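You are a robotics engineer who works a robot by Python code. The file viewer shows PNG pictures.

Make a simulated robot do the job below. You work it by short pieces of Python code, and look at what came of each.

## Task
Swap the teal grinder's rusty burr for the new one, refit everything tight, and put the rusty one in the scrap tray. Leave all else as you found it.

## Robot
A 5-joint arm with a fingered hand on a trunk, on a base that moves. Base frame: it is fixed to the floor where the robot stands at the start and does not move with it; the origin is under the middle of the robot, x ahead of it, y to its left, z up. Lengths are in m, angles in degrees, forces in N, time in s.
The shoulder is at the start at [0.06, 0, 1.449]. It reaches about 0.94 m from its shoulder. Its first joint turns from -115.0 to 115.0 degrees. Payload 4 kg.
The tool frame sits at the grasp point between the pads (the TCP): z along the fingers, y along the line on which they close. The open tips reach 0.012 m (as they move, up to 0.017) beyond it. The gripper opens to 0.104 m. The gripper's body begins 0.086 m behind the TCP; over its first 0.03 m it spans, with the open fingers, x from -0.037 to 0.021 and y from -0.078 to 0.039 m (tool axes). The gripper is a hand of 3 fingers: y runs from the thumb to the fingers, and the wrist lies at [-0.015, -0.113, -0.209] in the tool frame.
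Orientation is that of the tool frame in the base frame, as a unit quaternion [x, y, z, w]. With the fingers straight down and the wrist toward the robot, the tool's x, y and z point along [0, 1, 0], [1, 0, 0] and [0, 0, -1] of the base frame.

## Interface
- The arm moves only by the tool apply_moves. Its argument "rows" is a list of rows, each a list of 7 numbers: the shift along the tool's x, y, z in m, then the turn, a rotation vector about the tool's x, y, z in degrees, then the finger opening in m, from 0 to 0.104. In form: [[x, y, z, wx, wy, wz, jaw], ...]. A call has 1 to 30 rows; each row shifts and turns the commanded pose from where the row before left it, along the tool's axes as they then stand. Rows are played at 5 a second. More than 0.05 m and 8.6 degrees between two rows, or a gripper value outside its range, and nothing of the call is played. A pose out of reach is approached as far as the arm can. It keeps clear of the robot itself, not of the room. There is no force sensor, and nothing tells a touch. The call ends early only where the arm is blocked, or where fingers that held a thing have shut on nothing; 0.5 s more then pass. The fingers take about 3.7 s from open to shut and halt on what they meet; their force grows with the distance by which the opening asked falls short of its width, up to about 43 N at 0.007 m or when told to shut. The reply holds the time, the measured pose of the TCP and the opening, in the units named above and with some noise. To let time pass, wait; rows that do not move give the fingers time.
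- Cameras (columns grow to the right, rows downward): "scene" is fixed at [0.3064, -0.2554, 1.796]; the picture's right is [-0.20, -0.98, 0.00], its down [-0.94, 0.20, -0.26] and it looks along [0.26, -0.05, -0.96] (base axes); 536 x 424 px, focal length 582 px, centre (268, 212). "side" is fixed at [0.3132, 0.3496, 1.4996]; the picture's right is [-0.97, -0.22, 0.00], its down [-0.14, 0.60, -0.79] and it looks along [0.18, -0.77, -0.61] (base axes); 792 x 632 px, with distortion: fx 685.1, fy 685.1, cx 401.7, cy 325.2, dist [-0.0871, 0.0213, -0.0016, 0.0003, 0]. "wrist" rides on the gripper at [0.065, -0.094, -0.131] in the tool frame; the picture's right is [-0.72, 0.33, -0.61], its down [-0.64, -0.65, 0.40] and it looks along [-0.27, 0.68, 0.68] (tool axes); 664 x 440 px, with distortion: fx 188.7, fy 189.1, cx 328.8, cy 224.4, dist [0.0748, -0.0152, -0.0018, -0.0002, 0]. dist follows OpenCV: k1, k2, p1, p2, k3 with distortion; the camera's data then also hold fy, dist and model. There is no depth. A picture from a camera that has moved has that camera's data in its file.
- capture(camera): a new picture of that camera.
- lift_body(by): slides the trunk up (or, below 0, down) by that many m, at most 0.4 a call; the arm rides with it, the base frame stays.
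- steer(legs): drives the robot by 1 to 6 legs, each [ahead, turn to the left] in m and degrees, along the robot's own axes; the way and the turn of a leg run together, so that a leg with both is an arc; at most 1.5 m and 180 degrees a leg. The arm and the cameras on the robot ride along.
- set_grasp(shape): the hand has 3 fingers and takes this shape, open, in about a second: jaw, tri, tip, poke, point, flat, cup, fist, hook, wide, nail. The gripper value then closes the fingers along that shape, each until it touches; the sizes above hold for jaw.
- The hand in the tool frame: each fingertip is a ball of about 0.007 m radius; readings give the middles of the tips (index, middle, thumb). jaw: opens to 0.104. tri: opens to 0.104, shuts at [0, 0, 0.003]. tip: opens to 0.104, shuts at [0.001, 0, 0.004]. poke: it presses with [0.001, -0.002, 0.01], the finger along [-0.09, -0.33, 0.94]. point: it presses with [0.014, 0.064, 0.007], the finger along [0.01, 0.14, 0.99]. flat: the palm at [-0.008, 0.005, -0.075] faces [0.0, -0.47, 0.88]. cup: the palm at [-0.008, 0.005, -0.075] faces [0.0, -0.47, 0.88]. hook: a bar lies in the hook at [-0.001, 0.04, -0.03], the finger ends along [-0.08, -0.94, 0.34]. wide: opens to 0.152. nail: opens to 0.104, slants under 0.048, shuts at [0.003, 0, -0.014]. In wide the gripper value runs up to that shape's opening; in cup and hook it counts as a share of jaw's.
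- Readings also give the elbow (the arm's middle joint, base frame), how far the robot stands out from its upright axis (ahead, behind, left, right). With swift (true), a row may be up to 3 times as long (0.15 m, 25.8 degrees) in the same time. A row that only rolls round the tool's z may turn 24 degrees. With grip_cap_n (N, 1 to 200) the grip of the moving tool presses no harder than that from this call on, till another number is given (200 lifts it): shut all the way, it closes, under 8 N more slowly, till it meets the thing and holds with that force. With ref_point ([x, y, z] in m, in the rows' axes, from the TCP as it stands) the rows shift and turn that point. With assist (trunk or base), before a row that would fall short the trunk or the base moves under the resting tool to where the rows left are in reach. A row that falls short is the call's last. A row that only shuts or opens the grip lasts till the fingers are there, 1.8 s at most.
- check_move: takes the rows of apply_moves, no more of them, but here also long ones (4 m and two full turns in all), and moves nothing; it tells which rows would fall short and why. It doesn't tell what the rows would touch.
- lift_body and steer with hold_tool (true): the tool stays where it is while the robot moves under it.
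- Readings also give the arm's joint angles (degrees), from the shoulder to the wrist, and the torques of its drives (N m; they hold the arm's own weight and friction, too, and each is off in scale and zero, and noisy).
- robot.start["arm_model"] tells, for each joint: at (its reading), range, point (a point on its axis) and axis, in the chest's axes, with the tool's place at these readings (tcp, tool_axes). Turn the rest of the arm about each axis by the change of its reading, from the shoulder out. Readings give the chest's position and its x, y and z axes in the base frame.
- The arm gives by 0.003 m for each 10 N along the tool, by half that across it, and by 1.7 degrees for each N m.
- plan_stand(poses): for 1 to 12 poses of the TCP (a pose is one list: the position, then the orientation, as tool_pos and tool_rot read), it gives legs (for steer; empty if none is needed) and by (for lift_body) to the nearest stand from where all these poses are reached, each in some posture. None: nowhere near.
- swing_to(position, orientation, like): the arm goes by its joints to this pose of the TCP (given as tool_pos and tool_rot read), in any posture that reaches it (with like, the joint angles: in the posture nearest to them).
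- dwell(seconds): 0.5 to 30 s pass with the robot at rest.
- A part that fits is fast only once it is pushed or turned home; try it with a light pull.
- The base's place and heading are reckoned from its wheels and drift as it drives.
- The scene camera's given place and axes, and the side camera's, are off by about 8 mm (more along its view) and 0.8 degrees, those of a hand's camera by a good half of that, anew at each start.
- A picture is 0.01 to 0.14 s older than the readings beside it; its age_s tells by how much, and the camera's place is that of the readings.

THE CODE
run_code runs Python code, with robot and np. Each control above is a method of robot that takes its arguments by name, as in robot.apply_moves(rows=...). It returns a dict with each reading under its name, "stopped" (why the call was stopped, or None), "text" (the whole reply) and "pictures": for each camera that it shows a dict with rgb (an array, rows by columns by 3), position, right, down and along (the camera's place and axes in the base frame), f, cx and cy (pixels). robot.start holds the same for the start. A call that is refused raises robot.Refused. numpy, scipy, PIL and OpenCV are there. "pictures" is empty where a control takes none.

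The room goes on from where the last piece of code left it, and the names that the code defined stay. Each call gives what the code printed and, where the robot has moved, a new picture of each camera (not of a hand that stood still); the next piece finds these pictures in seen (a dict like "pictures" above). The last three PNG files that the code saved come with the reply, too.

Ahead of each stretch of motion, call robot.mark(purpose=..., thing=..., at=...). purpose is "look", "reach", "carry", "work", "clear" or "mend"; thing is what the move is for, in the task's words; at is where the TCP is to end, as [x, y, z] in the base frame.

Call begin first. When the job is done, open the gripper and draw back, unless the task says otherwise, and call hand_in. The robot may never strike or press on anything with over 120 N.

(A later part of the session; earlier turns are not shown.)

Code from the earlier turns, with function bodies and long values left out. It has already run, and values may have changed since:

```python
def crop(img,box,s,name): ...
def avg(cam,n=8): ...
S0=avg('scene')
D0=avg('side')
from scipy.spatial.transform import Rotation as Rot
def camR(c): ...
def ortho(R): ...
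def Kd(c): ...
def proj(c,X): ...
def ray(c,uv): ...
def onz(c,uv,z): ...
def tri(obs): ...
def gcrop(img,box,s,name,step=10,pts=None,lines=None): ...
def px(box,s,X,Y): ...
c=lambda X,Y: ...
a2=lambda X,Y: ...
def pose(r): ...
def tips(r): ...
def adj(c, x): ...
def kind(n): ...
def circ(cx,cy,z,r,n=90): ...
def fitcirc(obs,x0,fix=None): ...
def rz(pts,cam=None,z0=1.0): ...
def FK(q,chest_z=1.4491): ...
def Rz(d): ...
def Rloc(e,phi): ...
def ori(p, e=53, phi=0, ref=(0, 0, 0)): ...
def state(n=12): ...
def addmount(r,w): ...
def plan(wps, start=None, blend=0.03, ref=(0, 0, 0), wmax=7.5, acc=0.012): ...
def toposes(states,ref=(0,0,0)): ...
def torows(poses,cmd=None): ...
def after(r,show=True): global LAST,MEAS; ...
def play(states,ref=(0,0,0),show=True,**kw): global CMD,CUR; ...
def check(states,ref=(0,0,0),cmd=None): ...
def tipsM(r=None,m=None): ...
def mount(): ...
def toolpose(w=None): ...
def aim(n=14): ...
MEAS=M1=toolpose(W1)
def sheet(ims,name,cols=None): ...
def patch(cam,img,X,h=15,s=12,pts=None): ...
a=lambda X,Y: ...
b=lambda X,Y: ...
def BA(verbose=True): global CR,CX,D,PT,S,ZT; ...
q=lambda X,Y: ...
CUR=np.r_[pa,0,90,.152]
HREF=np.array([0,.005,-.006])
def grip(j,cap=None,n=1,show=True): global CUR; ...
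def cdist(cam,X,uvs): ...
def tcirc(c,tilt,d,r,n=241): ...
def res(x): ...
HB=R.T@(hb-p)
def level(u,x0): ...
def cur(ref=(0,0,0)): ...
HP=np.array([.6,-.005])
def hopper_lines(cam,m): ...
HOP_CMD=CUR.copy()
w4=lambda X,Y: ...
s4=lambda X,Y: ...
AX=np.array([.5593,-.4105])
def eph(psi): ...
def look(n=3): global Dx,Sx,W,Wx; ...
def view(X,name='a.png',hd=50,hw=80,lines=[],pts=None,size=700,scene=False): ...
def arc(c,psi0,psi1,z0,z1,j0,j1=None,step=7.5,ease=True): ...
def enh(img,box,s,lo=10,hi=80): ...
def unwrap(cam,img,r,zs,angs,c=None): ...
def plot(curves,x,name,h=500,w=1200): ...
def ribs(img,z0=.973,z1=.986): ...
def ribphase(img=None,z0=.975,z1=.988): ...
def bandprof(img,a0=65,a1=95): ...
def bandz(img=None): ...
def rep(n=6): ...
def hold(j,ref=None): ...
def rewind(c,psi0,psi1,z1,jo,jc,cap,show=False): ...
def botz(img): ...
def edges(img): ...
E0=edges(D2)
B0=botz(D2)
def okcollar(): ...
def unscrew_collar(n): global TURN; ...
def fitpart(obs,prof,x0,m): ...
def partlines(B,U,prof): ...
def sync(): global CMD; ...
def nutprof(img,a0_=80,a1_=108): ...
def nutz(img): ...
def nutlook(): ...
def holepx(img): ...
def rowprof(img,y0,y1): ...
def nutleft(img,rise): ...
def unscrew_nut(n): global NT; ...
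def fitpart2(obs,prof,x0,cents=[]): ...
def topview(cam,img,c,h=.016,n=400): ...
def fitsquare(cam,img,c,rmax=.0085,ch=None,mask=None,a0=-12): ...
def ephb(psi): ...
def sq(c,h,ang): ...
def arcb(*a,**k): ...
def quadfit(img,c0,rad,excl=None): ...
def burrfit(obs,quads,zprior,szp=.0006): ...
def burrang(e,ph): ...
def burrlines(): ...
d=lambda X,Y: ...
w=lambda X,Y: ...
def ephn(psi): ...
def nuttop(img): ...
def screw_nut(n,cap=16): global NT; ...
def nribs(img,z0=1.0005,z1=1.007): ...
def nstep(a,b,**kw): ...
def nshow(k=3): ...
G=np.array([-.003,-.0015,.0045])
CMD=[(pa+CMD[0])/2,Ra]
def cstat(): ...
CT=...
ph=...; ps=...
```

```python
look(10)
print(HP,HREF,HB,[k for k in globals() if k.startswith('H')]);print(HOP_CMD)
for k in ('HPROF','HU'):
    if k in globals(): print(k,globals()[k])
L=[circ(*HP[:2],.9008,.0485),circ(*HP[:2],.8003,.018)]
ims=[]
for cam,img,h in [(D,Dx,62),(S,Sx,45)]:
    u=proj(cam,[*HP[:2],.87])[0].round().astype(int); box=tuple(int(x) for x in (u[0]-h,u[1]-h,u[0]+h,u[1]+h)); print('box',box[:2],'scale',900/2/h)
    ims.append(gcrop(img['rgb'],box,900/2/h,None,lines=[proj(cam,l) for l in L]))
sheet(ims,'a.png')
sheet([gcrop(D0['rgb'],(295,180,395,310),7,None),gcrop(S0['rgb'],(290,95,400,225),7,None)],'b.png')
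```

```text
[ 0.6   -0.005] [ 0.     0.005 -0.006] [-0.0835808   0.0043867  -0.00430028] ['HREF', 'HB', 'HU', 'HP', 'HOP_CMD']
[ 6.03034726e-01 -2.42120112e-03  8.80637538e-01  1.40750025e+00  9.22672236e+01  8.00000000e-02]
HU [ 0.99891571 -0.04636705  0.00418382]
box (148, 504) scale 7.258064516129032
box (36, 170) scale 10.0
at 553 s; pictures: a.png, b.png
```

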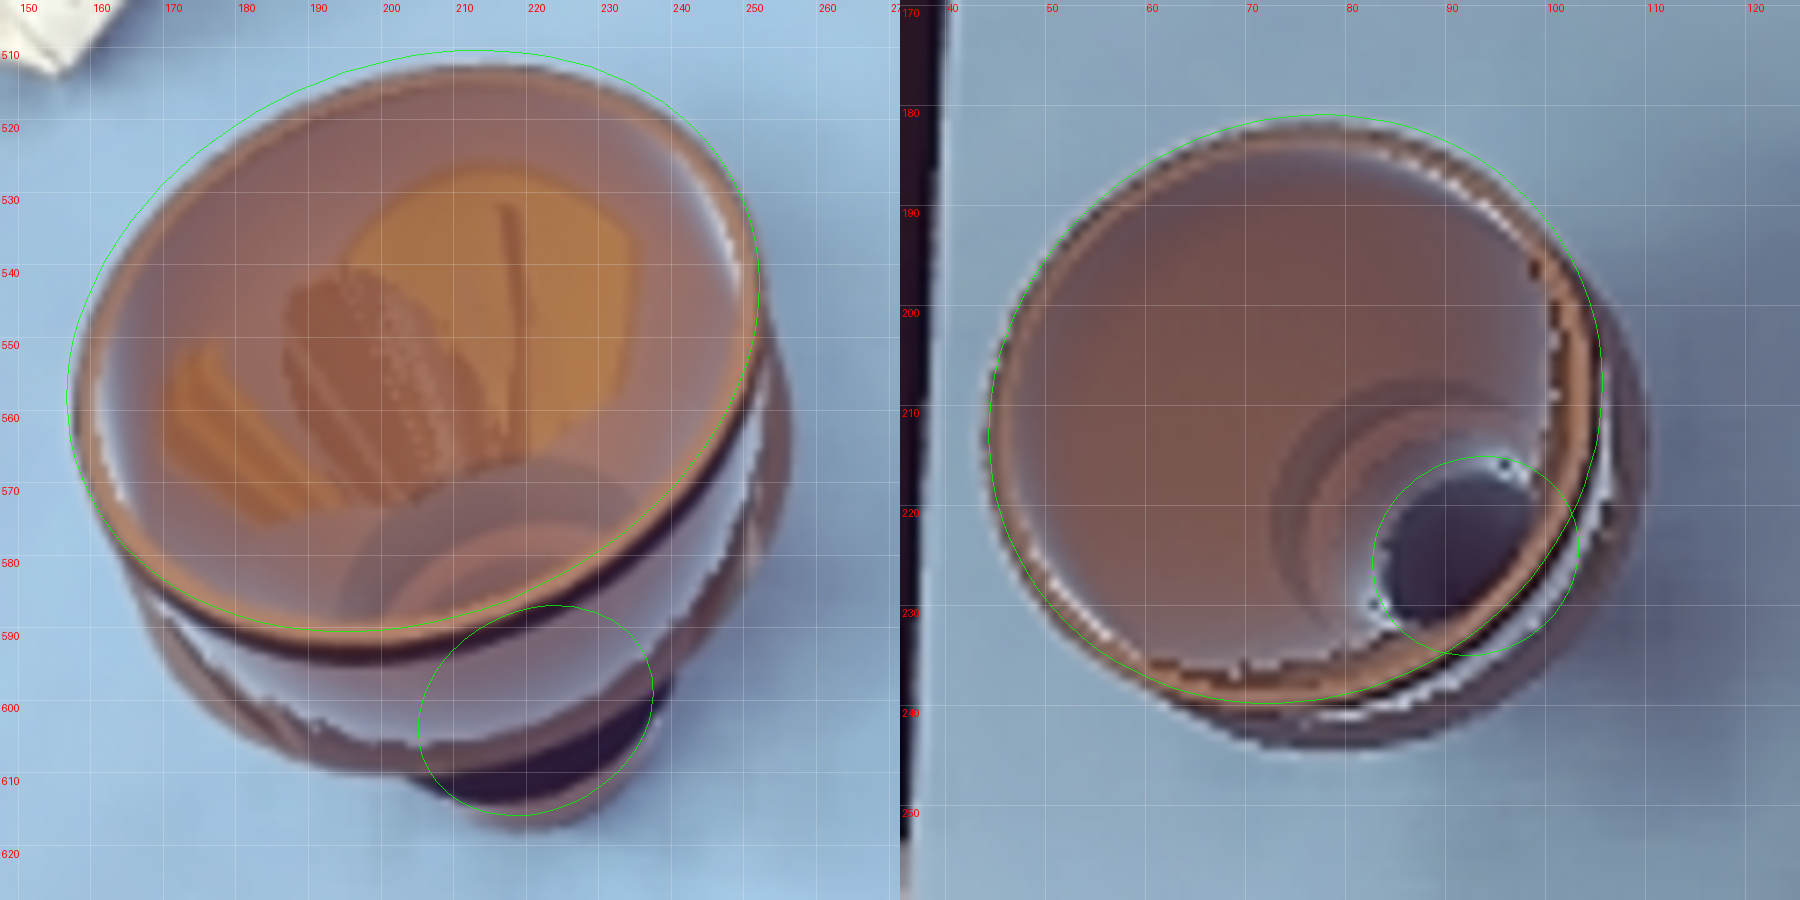

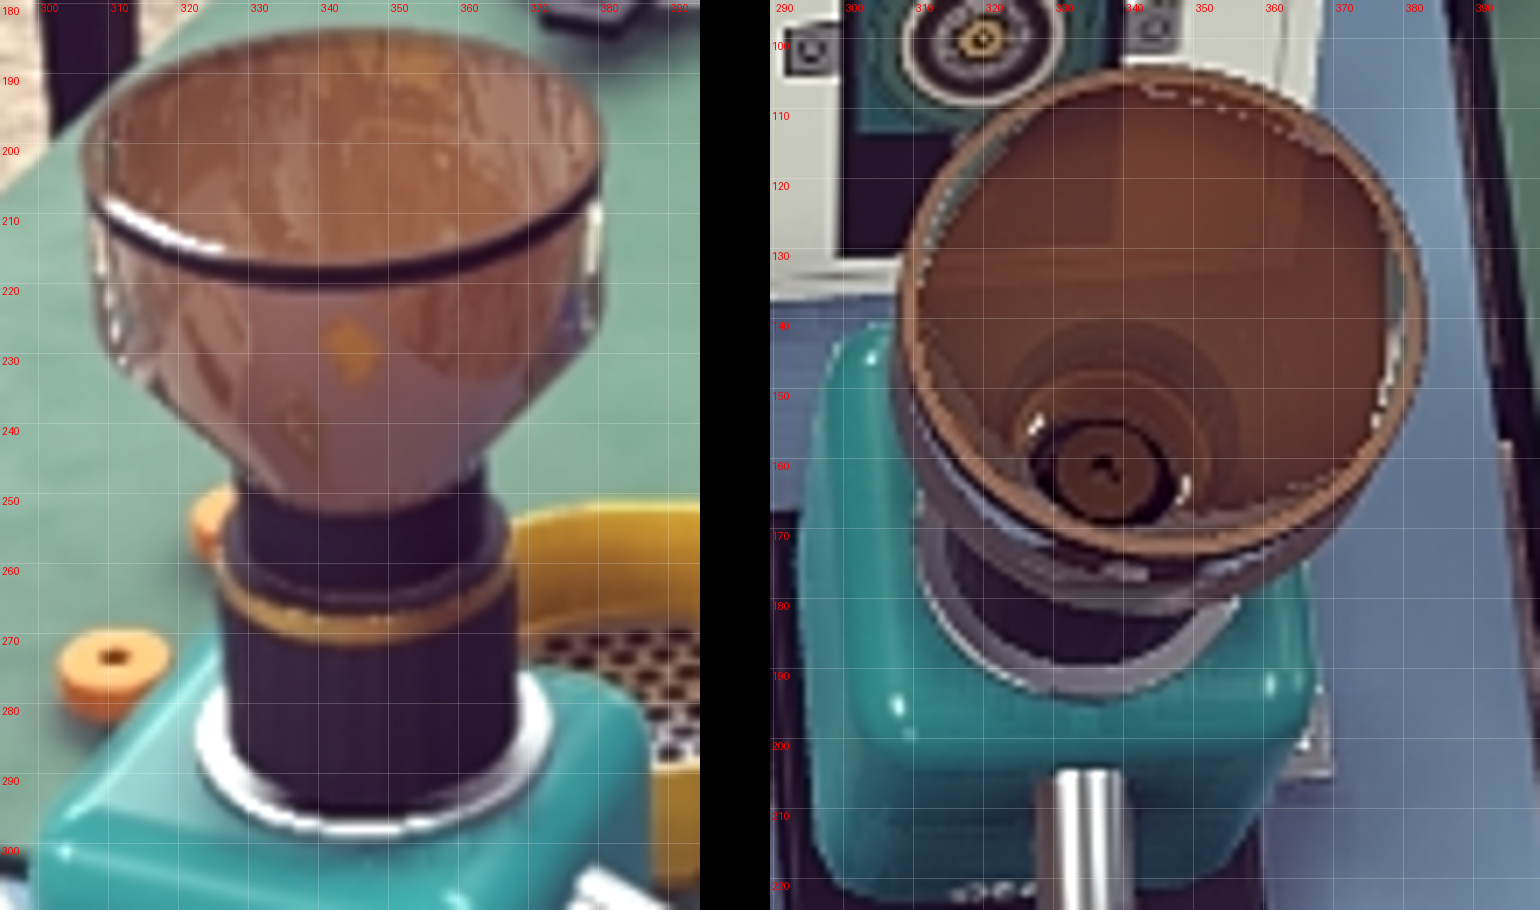

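```python
pd=[px((148,504),900/124,*p) for p in [(490,63),(300,103),(165,203),(75,420),(135,570),(350,648),(600,560),(760,290),(690,120)]]
pS=[px((36,170),10,p[0]-900,p[1]) for p in [(1310,122),(1100,203),(985,440),(1060,620),(1270,705),(1500,610),(1597,380),(1510,200)]]
x,e_=fitcirc([(D,pd),(S,pS)],[.6,-.005,.9,.0485]);print(x,e_)
HP=x[:2].copy();HZ=x[2]
robot.mark(purpose='clear',thing="the grinder's collar",at=[*AX,1.05])
s=hold(.07)
st0=plan([(*AX,1.058,*eph(-5),.085,.014,.025),(.575,-.29,1.06,36,34,.104,.026,.06),(HP[0]+.003,HP[1]-.004,.985,0,90,.104,.026,.025),(HP[0]+.003,HP[1]-.004,.96,0,90,.104,.012)],start=s,acc=.007,wmax=6)
rows=torows(toposes(np.vstack([s,st0]),G));print(len(rows),max(np.linalg.norm(r[3:6]) for r in rows))
check(st0,G)
p,R,_=toposes(st0[-1:],G)[0];print(p,R.round(2),R.T@(np.r_[HP,.96]-p))
```

```text
[ 0.59924666 -0.00391965  0.89986437  0.04828491] 0.0016387851607350193
25 6.090708681733117
24 rows; every row is in reach
fingertips at the last pose, as now bent (base frame): [[0.616, -0.038, 0.969], [0.617, -0.041, 0.952], [0.581, 0.015, 0.96]]
[ 0.59922635 -0.0115772   0.963     ] [[ 0.    0.53  0.85]
 [ 0.   -0.85  0.53]
 [ 1.    0.   -0.  ]] [-0.003      -0.00648207  0.00407692]
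at 553 s; pictures: scene, wrist, side
```

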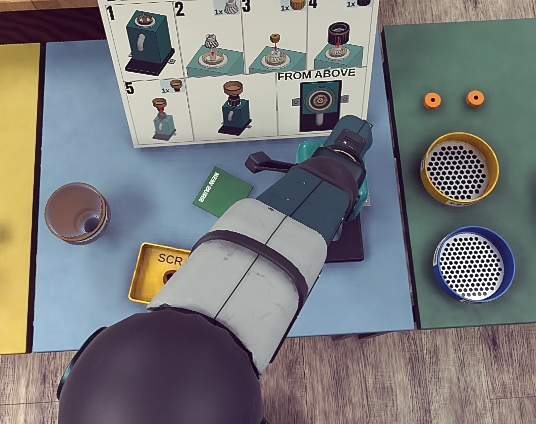

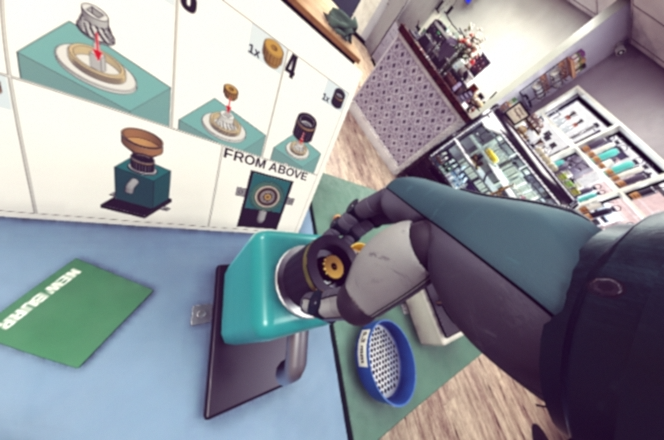

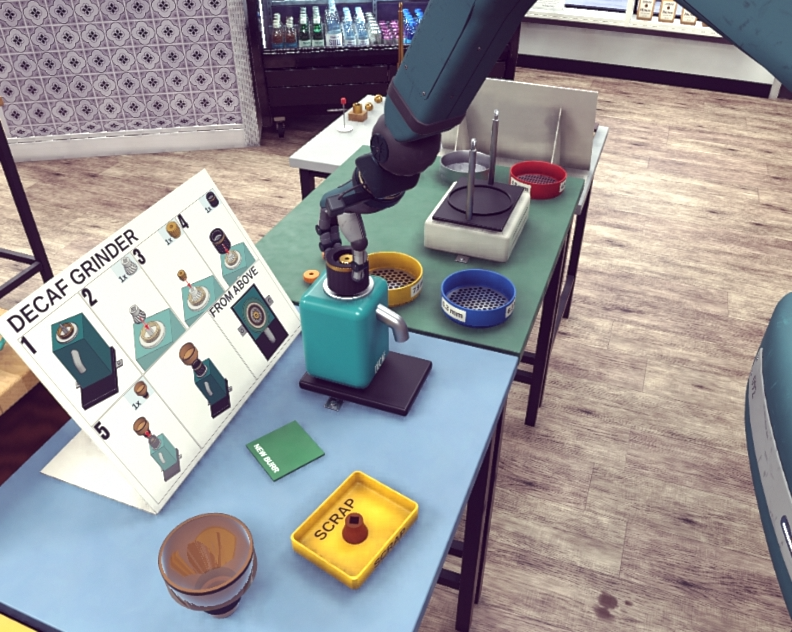

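```python
robot.mark(purpose='clear',thing="the grinder's collar",at=[float(v) for v in CMD[0]])
grip(.07,None,1)
HREF=np.array([0,.0005,-.0045])
robot.mark(purpose='reach',thing="the grinder's hopper",at=[float(HP[0]+.003),float(HP[1]+.003),.884])
s=cur(HREF)
st=plan([(*s[:2],1.067,*s[3:5],.085,.014,.025),(.573,-.29,1.065,36,34,.104,.026,.06),(*HP,.985,1.4,92.3,.104,.026,.025),(*HP,.958,1.4,92.3,.104,.012)],start=s,acc=.007,wmax=6)
play(st,HREF)
r=robot.set_grasp(shape='wide');after(r);CUR[5]=.152
look(6)
print('collar',botz(Dx)-B0,edges(Dx)-E0,bandz(Dx),ribphase(),holepx(Dx))
print(tipsM().round(4))
view([*HP,.9],'a.png',hd=100,hw=130,lines=[circ(*HP,.9005,.0485)],pts=tipsM(),scene=True,size=600)
```

```text
t 554.7 stopped None pos [ 0.5587 -0.4136  1.0064] err mm [-3.6 -3.9  0.7] deg [-0.42  0.06  0.04] w 0.0705
   tips [[0.0059, 0.0432, 0.0041], [-0.0109, 0.0428, 0.0043], [0.0, -0.044, 0.0032]] tq [-0.5, -19.64, 0.08, -5.69, 0.05, -0.7, -0.04] q [41.2, 57.7, 0.0, 89.1, 0.0, -4.2, 5.8] chest 1.3394
t 560.6 stopped None pos [ 0.5994 -0.0046  0.9574] err mm [-3.3 -3.6 -0.7] deg [-0.26  0.22 -0.35] w 0.1029
   tips [[0.0057, 0.0584, 0.0031], [-0.0101, 0.059, 0.0041], [-0.0005, -0.0585, 0.0024]] tq [-0.38, -16.35, 0.12, -0.84, 0.04, -1.14, -0.12] q [4.2, 90.1, 0.0, 101.6, 0.0, -100.2, 92.0] chest 1.3394
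t 561.5 stopped None pos [ 0.5995 -0.0048  0.9574] err mm [-3.3 -3.7 -0.7] deg [-0.26  0.21 -0.36] w 0.1505
   tips [[0.0059, 0.0813, -0.014], [-0.0115, 0.0825, -0.012], [-0.0007, -0.0833, -0.0138]] tq [-0.56, -16.84, 0.07, -0.58, 0.08, -1.02, -0.14] q [4.2, 90.1, 0.0, 101.6, 0.0, -100.2, 92.0] chest 1.3394
collar 0.02980000000000005 [-1.0000e-01 -3.6851e+02] 1.00761 (np.float64(5.0), np.float64(2.4)) [348.27822581 256.44354839]
[[ 0.6319 -0.0808  0.9596]
 [ 0.6338 -0.0801  0.9422]
 [ 0.5427  0.0577  0.9605]]
box (105, 450) scale 3.0
box (239, 168) scale 2.3076923076923075
box (-25, 111) scale 3.0
at 562 s; pictures: scene, wrist, side, a.png
```

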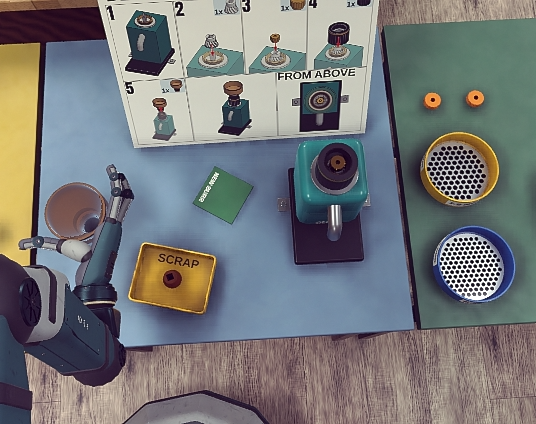

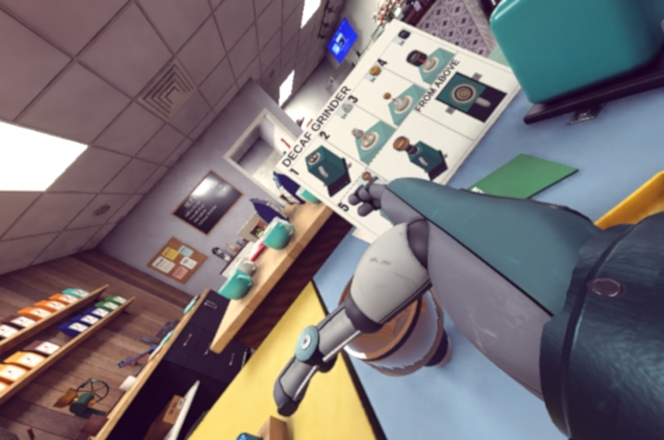

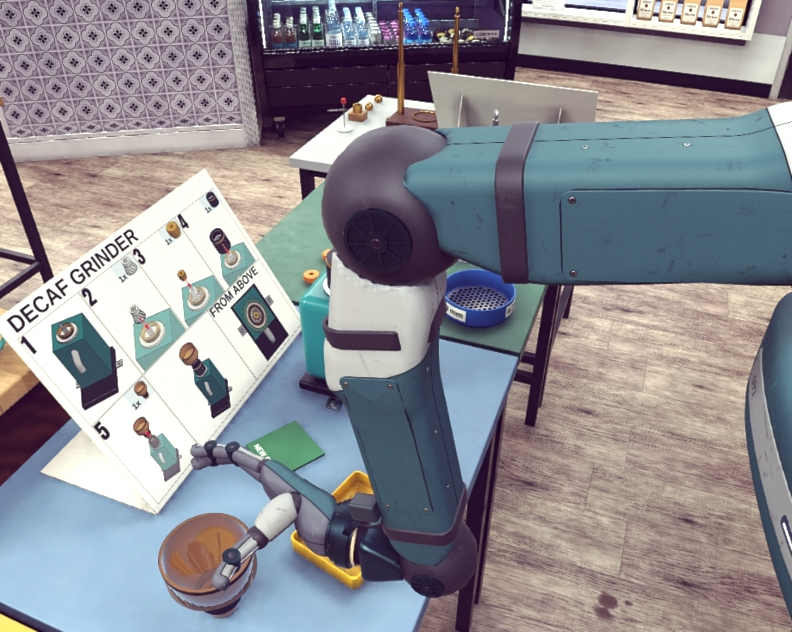

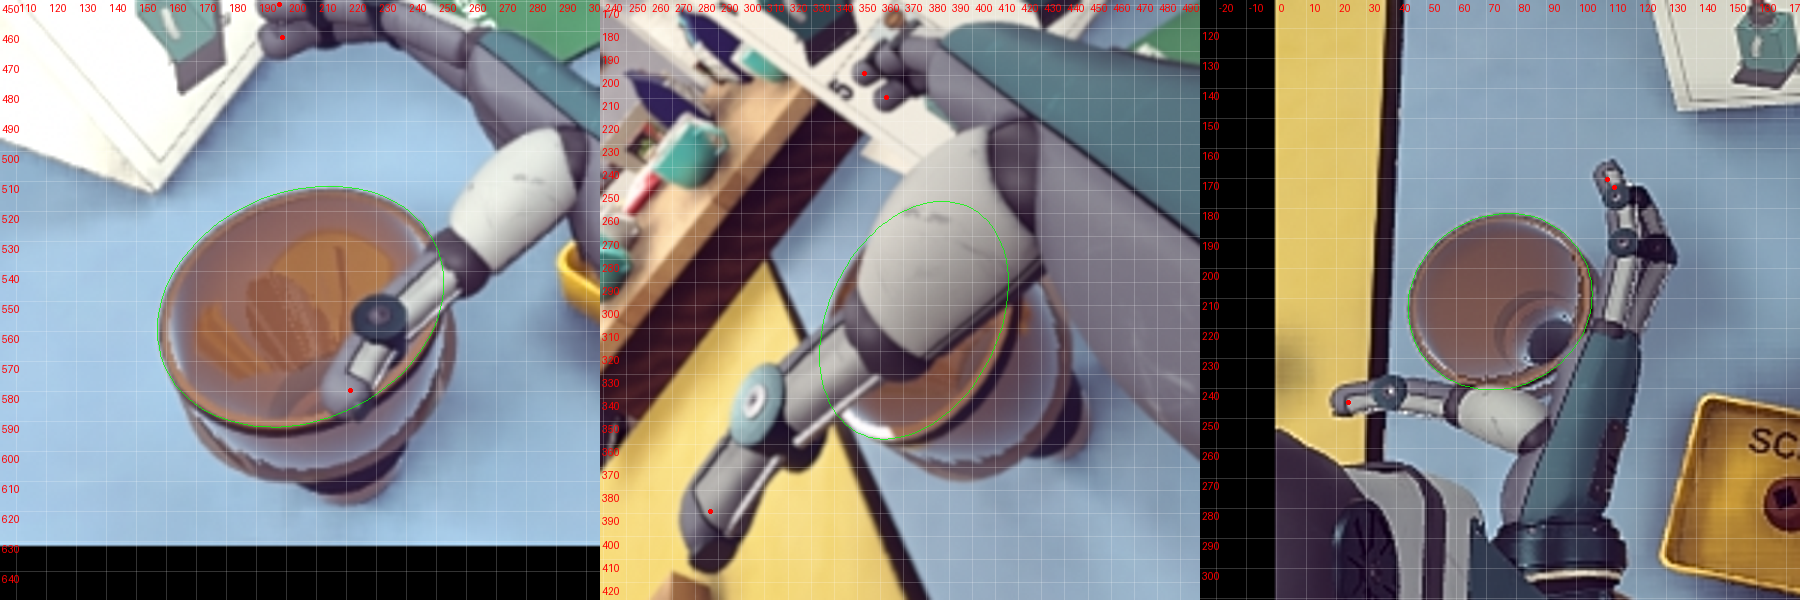

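```python
pa,Ra=aim(16);print('aim-CMD',((pa-CMD[0])*1000).round(1),Rot.from_matrix(Ra@CMD[1].T).as_rotvec(degrees=True).round(2))
CMD=[(pa+MEAS[0])/2,Ra]
st=plan([(*HP,.935,1.4,92.3,.142,.012),(*HP,.884,1.4,92.3,.124,.009)],start=cur(HREF),acc=.005)
check(st,HREF)
play(st,HREF)
look(6)
print(tipsM().round(4),np.linalg.norm(tipsM()[:,:2]-HP,axis=1))
view([*HP,.885],'a.png',hd=100,hw=130,lines=[circ(*HP,.9005,.0485)],pts=tipsM(),scene=True,size=600)
```

```text
aim-CMD [-2.5 -3.8  0.2] [-0.18  0.07  0.01]
10 rows; every row is in reach
fingertips at the last pose, as now bent (base frame): [[0.637, -0.077, 0.886], [0.638, -0.075, 0.869], [0.546, 0.061, 0.888]]
t 564.4 stopped None pos [ 0.6038 -0.0014  0.8843] err mm [ 1.  -0.3  0.2] deg [ 0.13 -0.03  0.01] w 0.1233
   tips [[0.006, 0.0683, -0.0027], [-0.0112, 0.069, -0.003], [-0.0003, -0.069, -0.0041]] tq [-0.51, -16.73, 0.14, -0.87, 0.05, -1.08, -0.13] q [3.8, 102.7, 0.0, 85.9, 0.0, -97.2, 92.5] chest 1.3394
[[ 0.639  -0.0602  0.8869]
 [ 0.6388 -0.0602  0.8697]
 [ 0.5626  0.054   0.8873]] [0.06891041 0.06877274 0.0685858 ]
box (108, 458) scale 3.0
box (198, 132) scale 2.3076923076923075
box (-22, 113) scale 3.0
at 564 s; pictures: scene, wrist, side, a.png
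```

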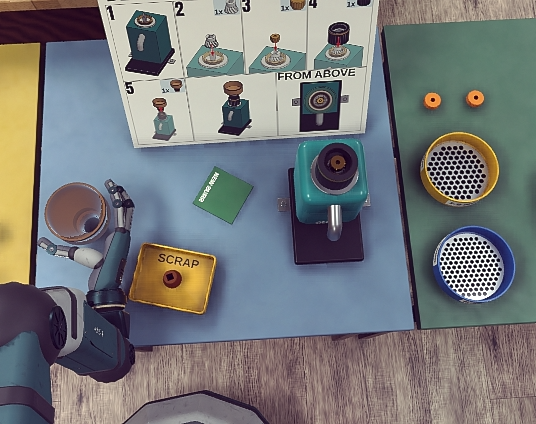

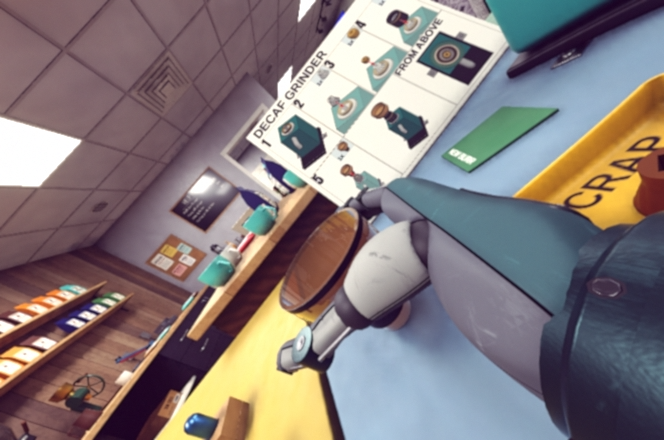

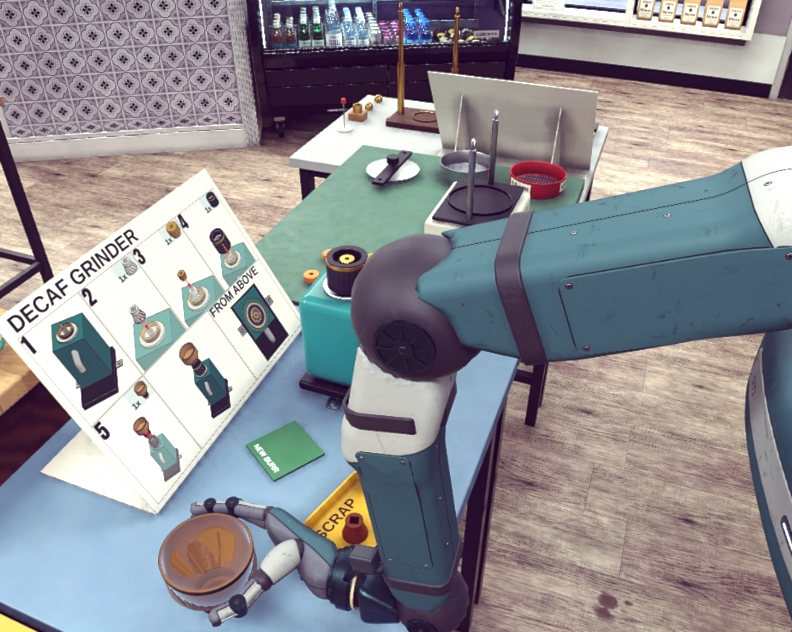

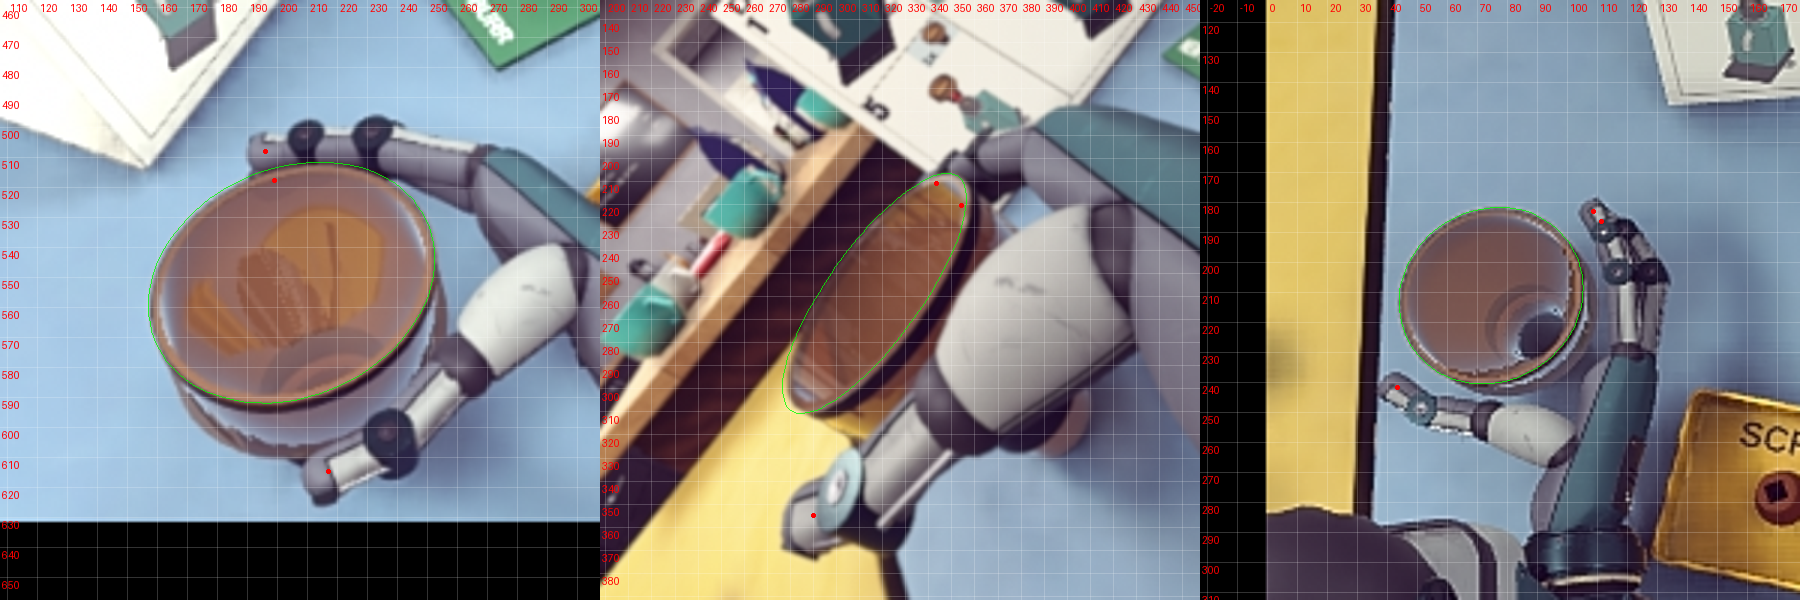

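```python
print('collar',botz(Dx)-B0,edges(Dx)-E0,bandz(Dx),holepx(Dx))
grip(.08,25,2)
look(6)
print(tipsM().round(4),np.linalg.norm(tipsM()[:,:2]-HP,axis=1))
view([*HP,.885],'a.png',hd=80,hw=110,lines=[circ(*HP,.9005,.0485),circ(*HP,.8003,.018)],pts=tipsM(),scene=True,size=600)
```

```text
collar 0.0 [-0.06  0.74] 1.01078 [346.63934426 258.13348946]
t 565.9 stopped None pos [ 0.6037 -0.0014  0.8843] err mm [ 1.  -0.3  0.3] deg [ 0.13 -0.05  0.01] w 0.0885
   tips [[0.0058, 0.0504, 0.0043], [-0.0112, 0.0502, 0.004], [-0.0004, -0.0547, 0.0038]] tq [-0.47, -16.55, 0.19, -0.93, 0.07, -1.04, -0.15] q [3.8, 102.7, 0.0, 85.9, 0.0, -97.2, 92.5] chest 1.3394
[[ 0.635  -0.0414  0.8877]
 [ 0.6343 -0.0406  0.8707]
 [ 0.5769  0.0464  0.8866]] [0.05177798 0.05074261 0.05508223]
box (128, 478) scale 3.75
box (218, 152) scale 2.727272727272727
box (-2, 133) scale 3.75
at 566 s; pictures: scene, wrist, side, a.png
```

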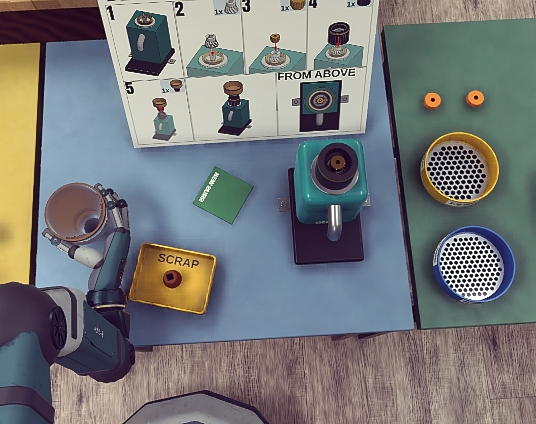

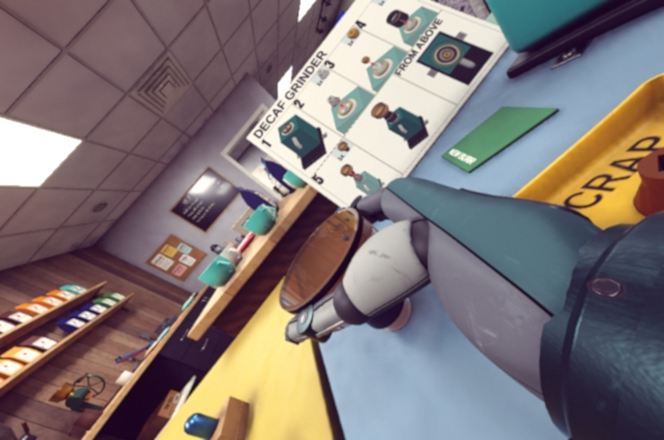

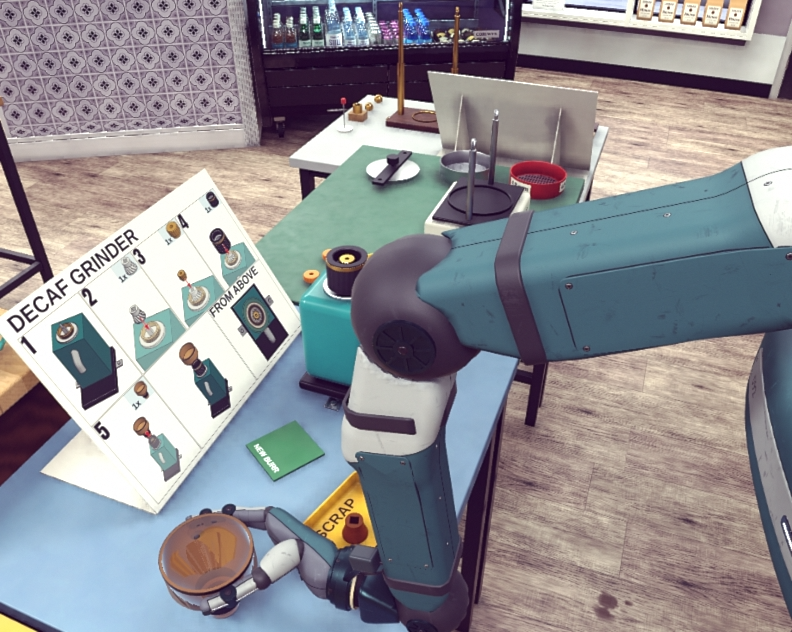

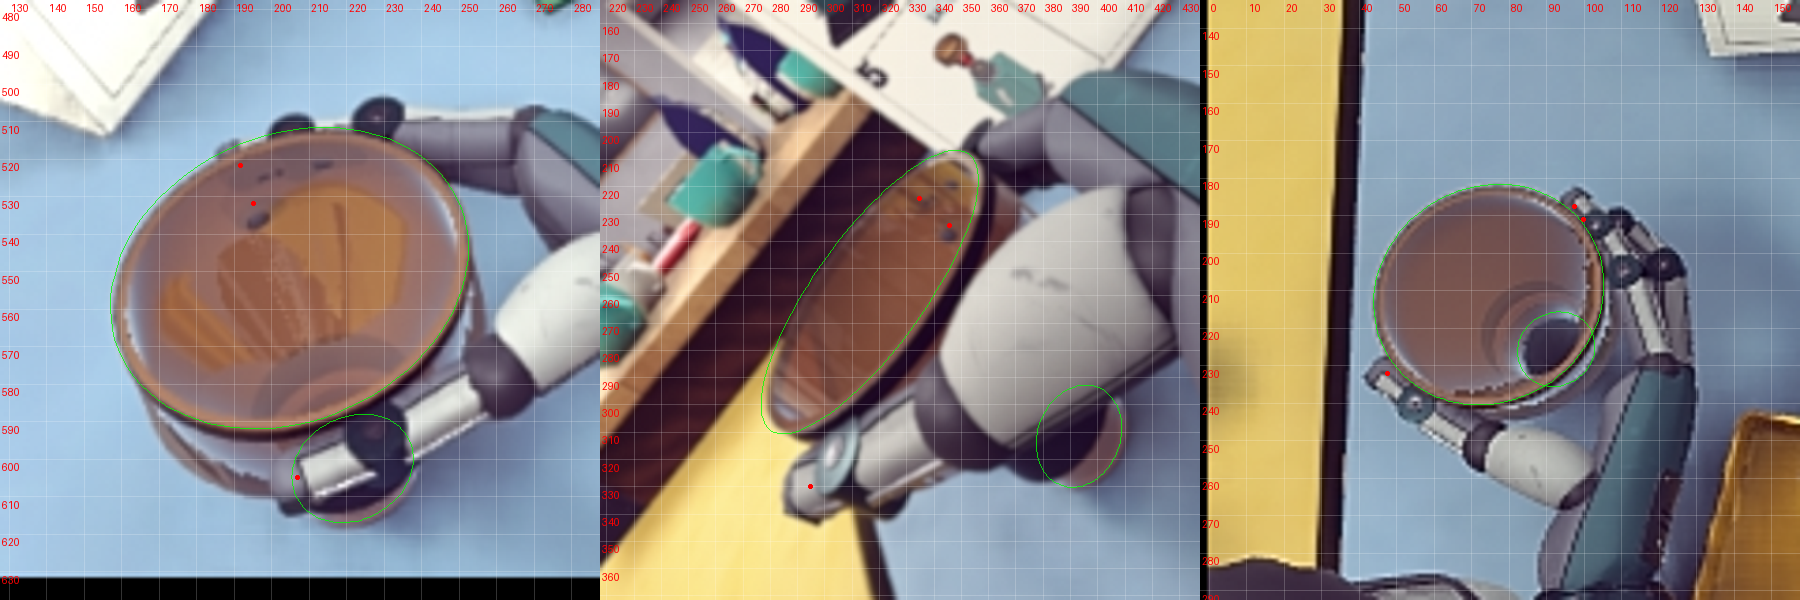

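```python
Wh0=Wx
robot.mark(purpose='carry',thing="the grinder's hopper",at=[AX[0]+.004,AX[1],1.082])
EH=(1.4,92.3)
st=plan([(*HP,.905,*EH,.08,.01,.005),(HP[0],HP[1]-.04,1.05,*EH,.08,.024,.08),(.575,-.27,1.13,*EH,.08,.025,.08),(*AX,1.13,*EH,.08,.022,.015),(*AX,1.108,*EH,.08,.008)],start=cur(HREF),acc=.006)
check(st,HREF)
rows=torows(toposes(st,HREF)[:30])
ok='every row is in reach' in robot.check_move(rows=rows)['text'];print(ok)
if ok:
    play(st,HREF)
    look(8)
    dz=1.108-.884
    view([*AX,1.07],'a.png',hd=60,hw=100,lines=[circ(*AX,.9005+dz,.0485),circ(*AX,.8003+dz,.018),circ(*AX,1.0136,.0285)],scene=True,size=660)
    view([*AX,1.025],'b.png',hd=35,hw=45,lines=[circ(*AX,.8003+dz,.018),circ(*AX,1.0136,.0285)],size=800)
```

```text
28 rows; every row is in reach
fingertips at the last pose, as now bent (base frame): [[0.564, -0.462, 1.112], [0.564, -0.46, 1.095], [0.572, -0.357, 1.111]]
True
t 571.9 stopped None pos [ 0.5642 -0.41    1.108 ] err mm [ 0.4  0.5 -0. ] deg [ 0.23 -0.25  0.07] w 0.0887
   tips [[0.0058, 0.0504, 0.0043], [-0.0112, 0.0502, 0.004], [-0.0004, -0.0547, 0.0038]] tq [-0.2, -19.18, 0.1, -3.44, 0.05, -1.32, -0.09] q [42.1, 66.3, 0.0, 105.4, 0.0, -80.4, 92.6] chest 1.3394
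box (285, 160) scale 5.5
box (259, 184) scale 3.3
box (283, 87) scale 5.5
box (311, 214) scale 11.428571428571429
box (346, 263) scale 8.88888888888889
at 572 s; pictures: scene, wrist, side, a.png, b.png
```

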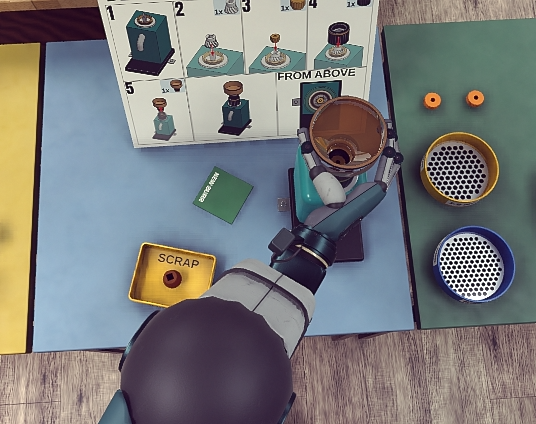

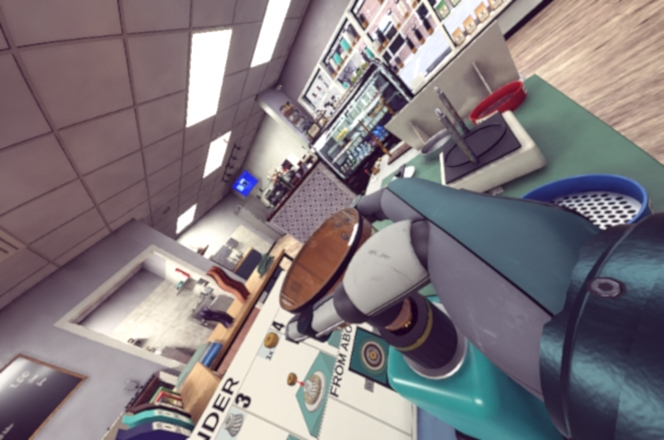

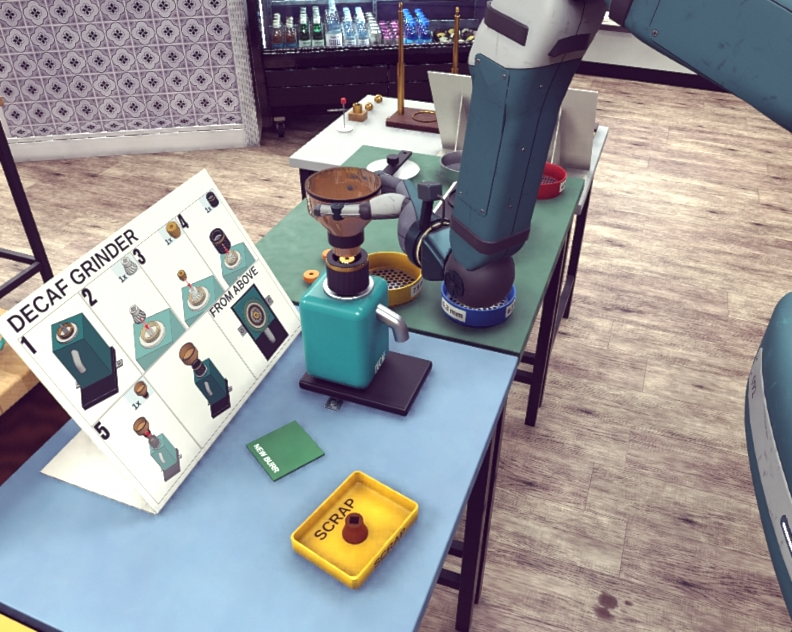

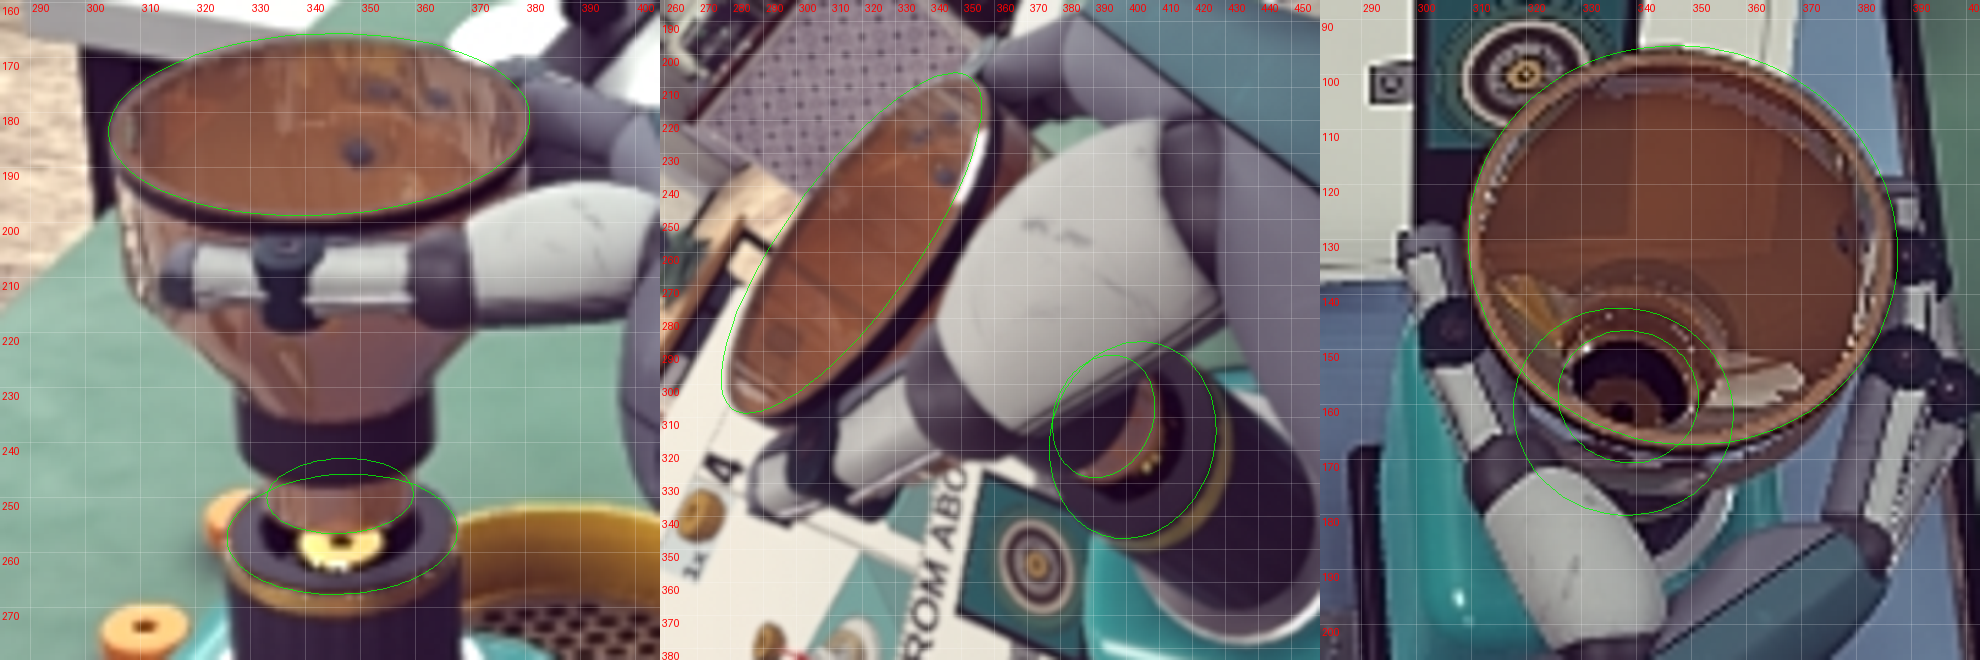

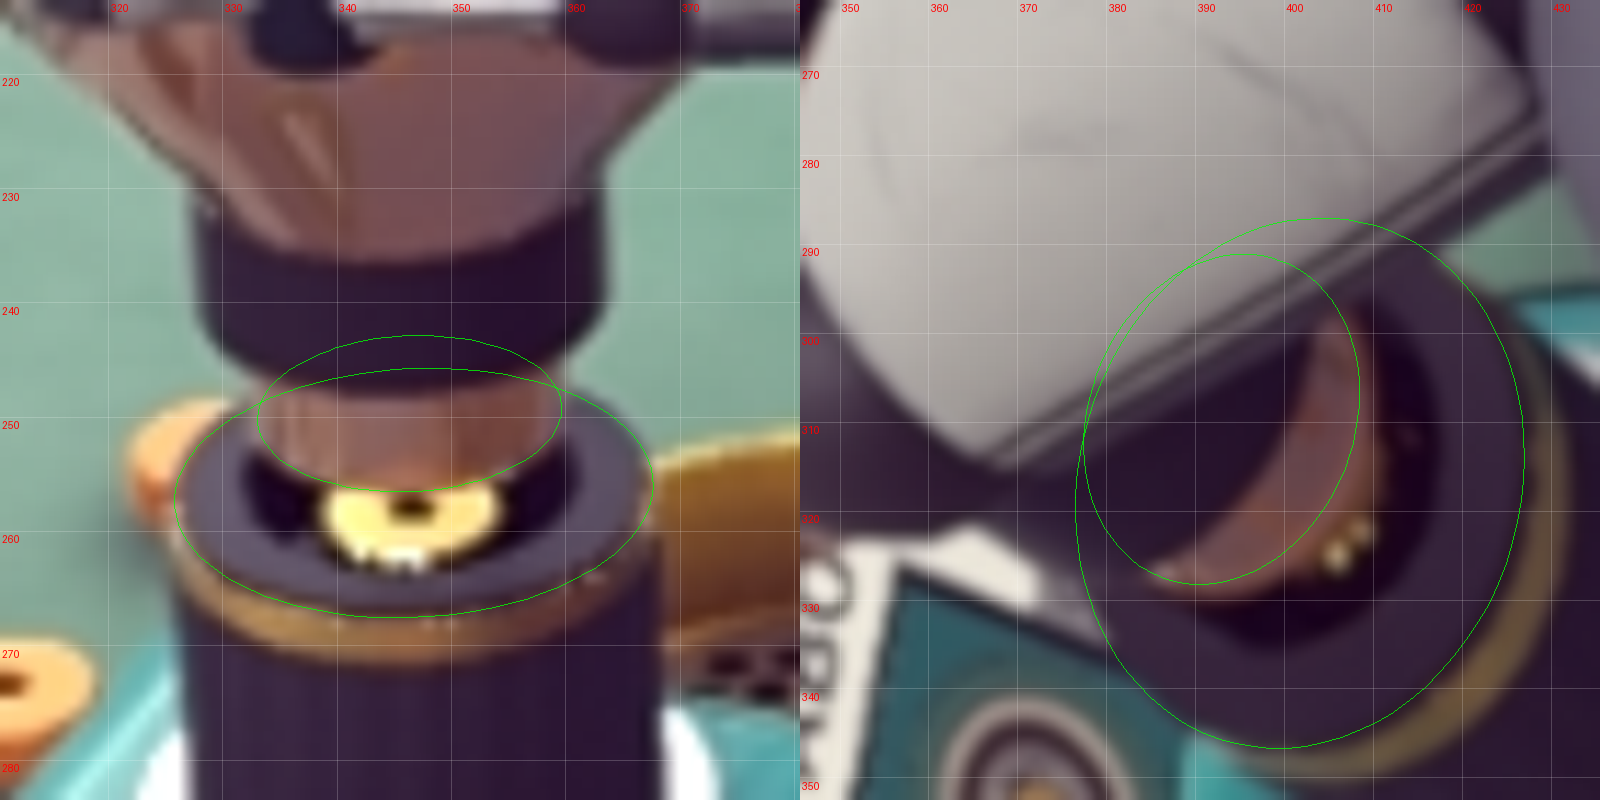

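```python
HO=AX+np.array([-.0002,0])
r=play(plan([(*HO,1.091,*EH,.08,.004)],start=cur(HREF),acc=.004),HREF)
if (MEAS[0]-CMD[0])[2]<.002 and r['joint torques'][1]<-17.5:
    r=play(plan([(*HO,1.0815,*EH,.08,.002)],start=cur(HREF),acc=.003),HREF)
look(8)
view([*AX,1.05],'a.png',hd=60,hw=100,lines=[circ(*AX,1.0987,.0485),circ(*AX,1.0136,.0285)],scene=True,size=660)
sheet([gcrop(i['rgb'],(295,175,395,300),7,None) for i in (D0,Dx)],'b.png')
```

```text
t 573.2 stopped None pos [ 0.5648 -0.4096  1.0917] err mm [1.2 0.8 0.7] deg [0.14 0.05 0.16] w 0.089
   tips [[0.0058, 0.0504, 0.0043], [-0.0097, 0.0517, 0.0035], [-0.0004, -0.0547, 0.0038]] tq [-1.01, -18.22, 0.06, -3.0, 0.02, -1.18, -0.14] q [42.1, 68.9, 0.0, 103.6, 0.0, -81.0, 92.3] chest 1.3394
t 574.5 stopped None pos [ 0.5651 -0.4109  1.0843] err mm [ 1.5 -0.4  2.8] deg [-0.07 -0.    0.16] w 0.0886
   tips [[0.0058, 0.0504, 0.0043], [-0.0112, 0.05, 0.0045], [0.0013, -0.0542, 0.0027]] tq [-0.7, -16.36, 0.09, -1.84, 0.06, -0.44, -0.19] q [42.2, 70.4, 0.0, 102.3, 0.0, -81.4, 92.2] chest 1.3395
box (285, 173) scale 5.5
box (257, 183) scale 3.3
box (281, 92) scale 5.5
at 575 s; pictures: scene, wrist, side, a.png, b.png
```

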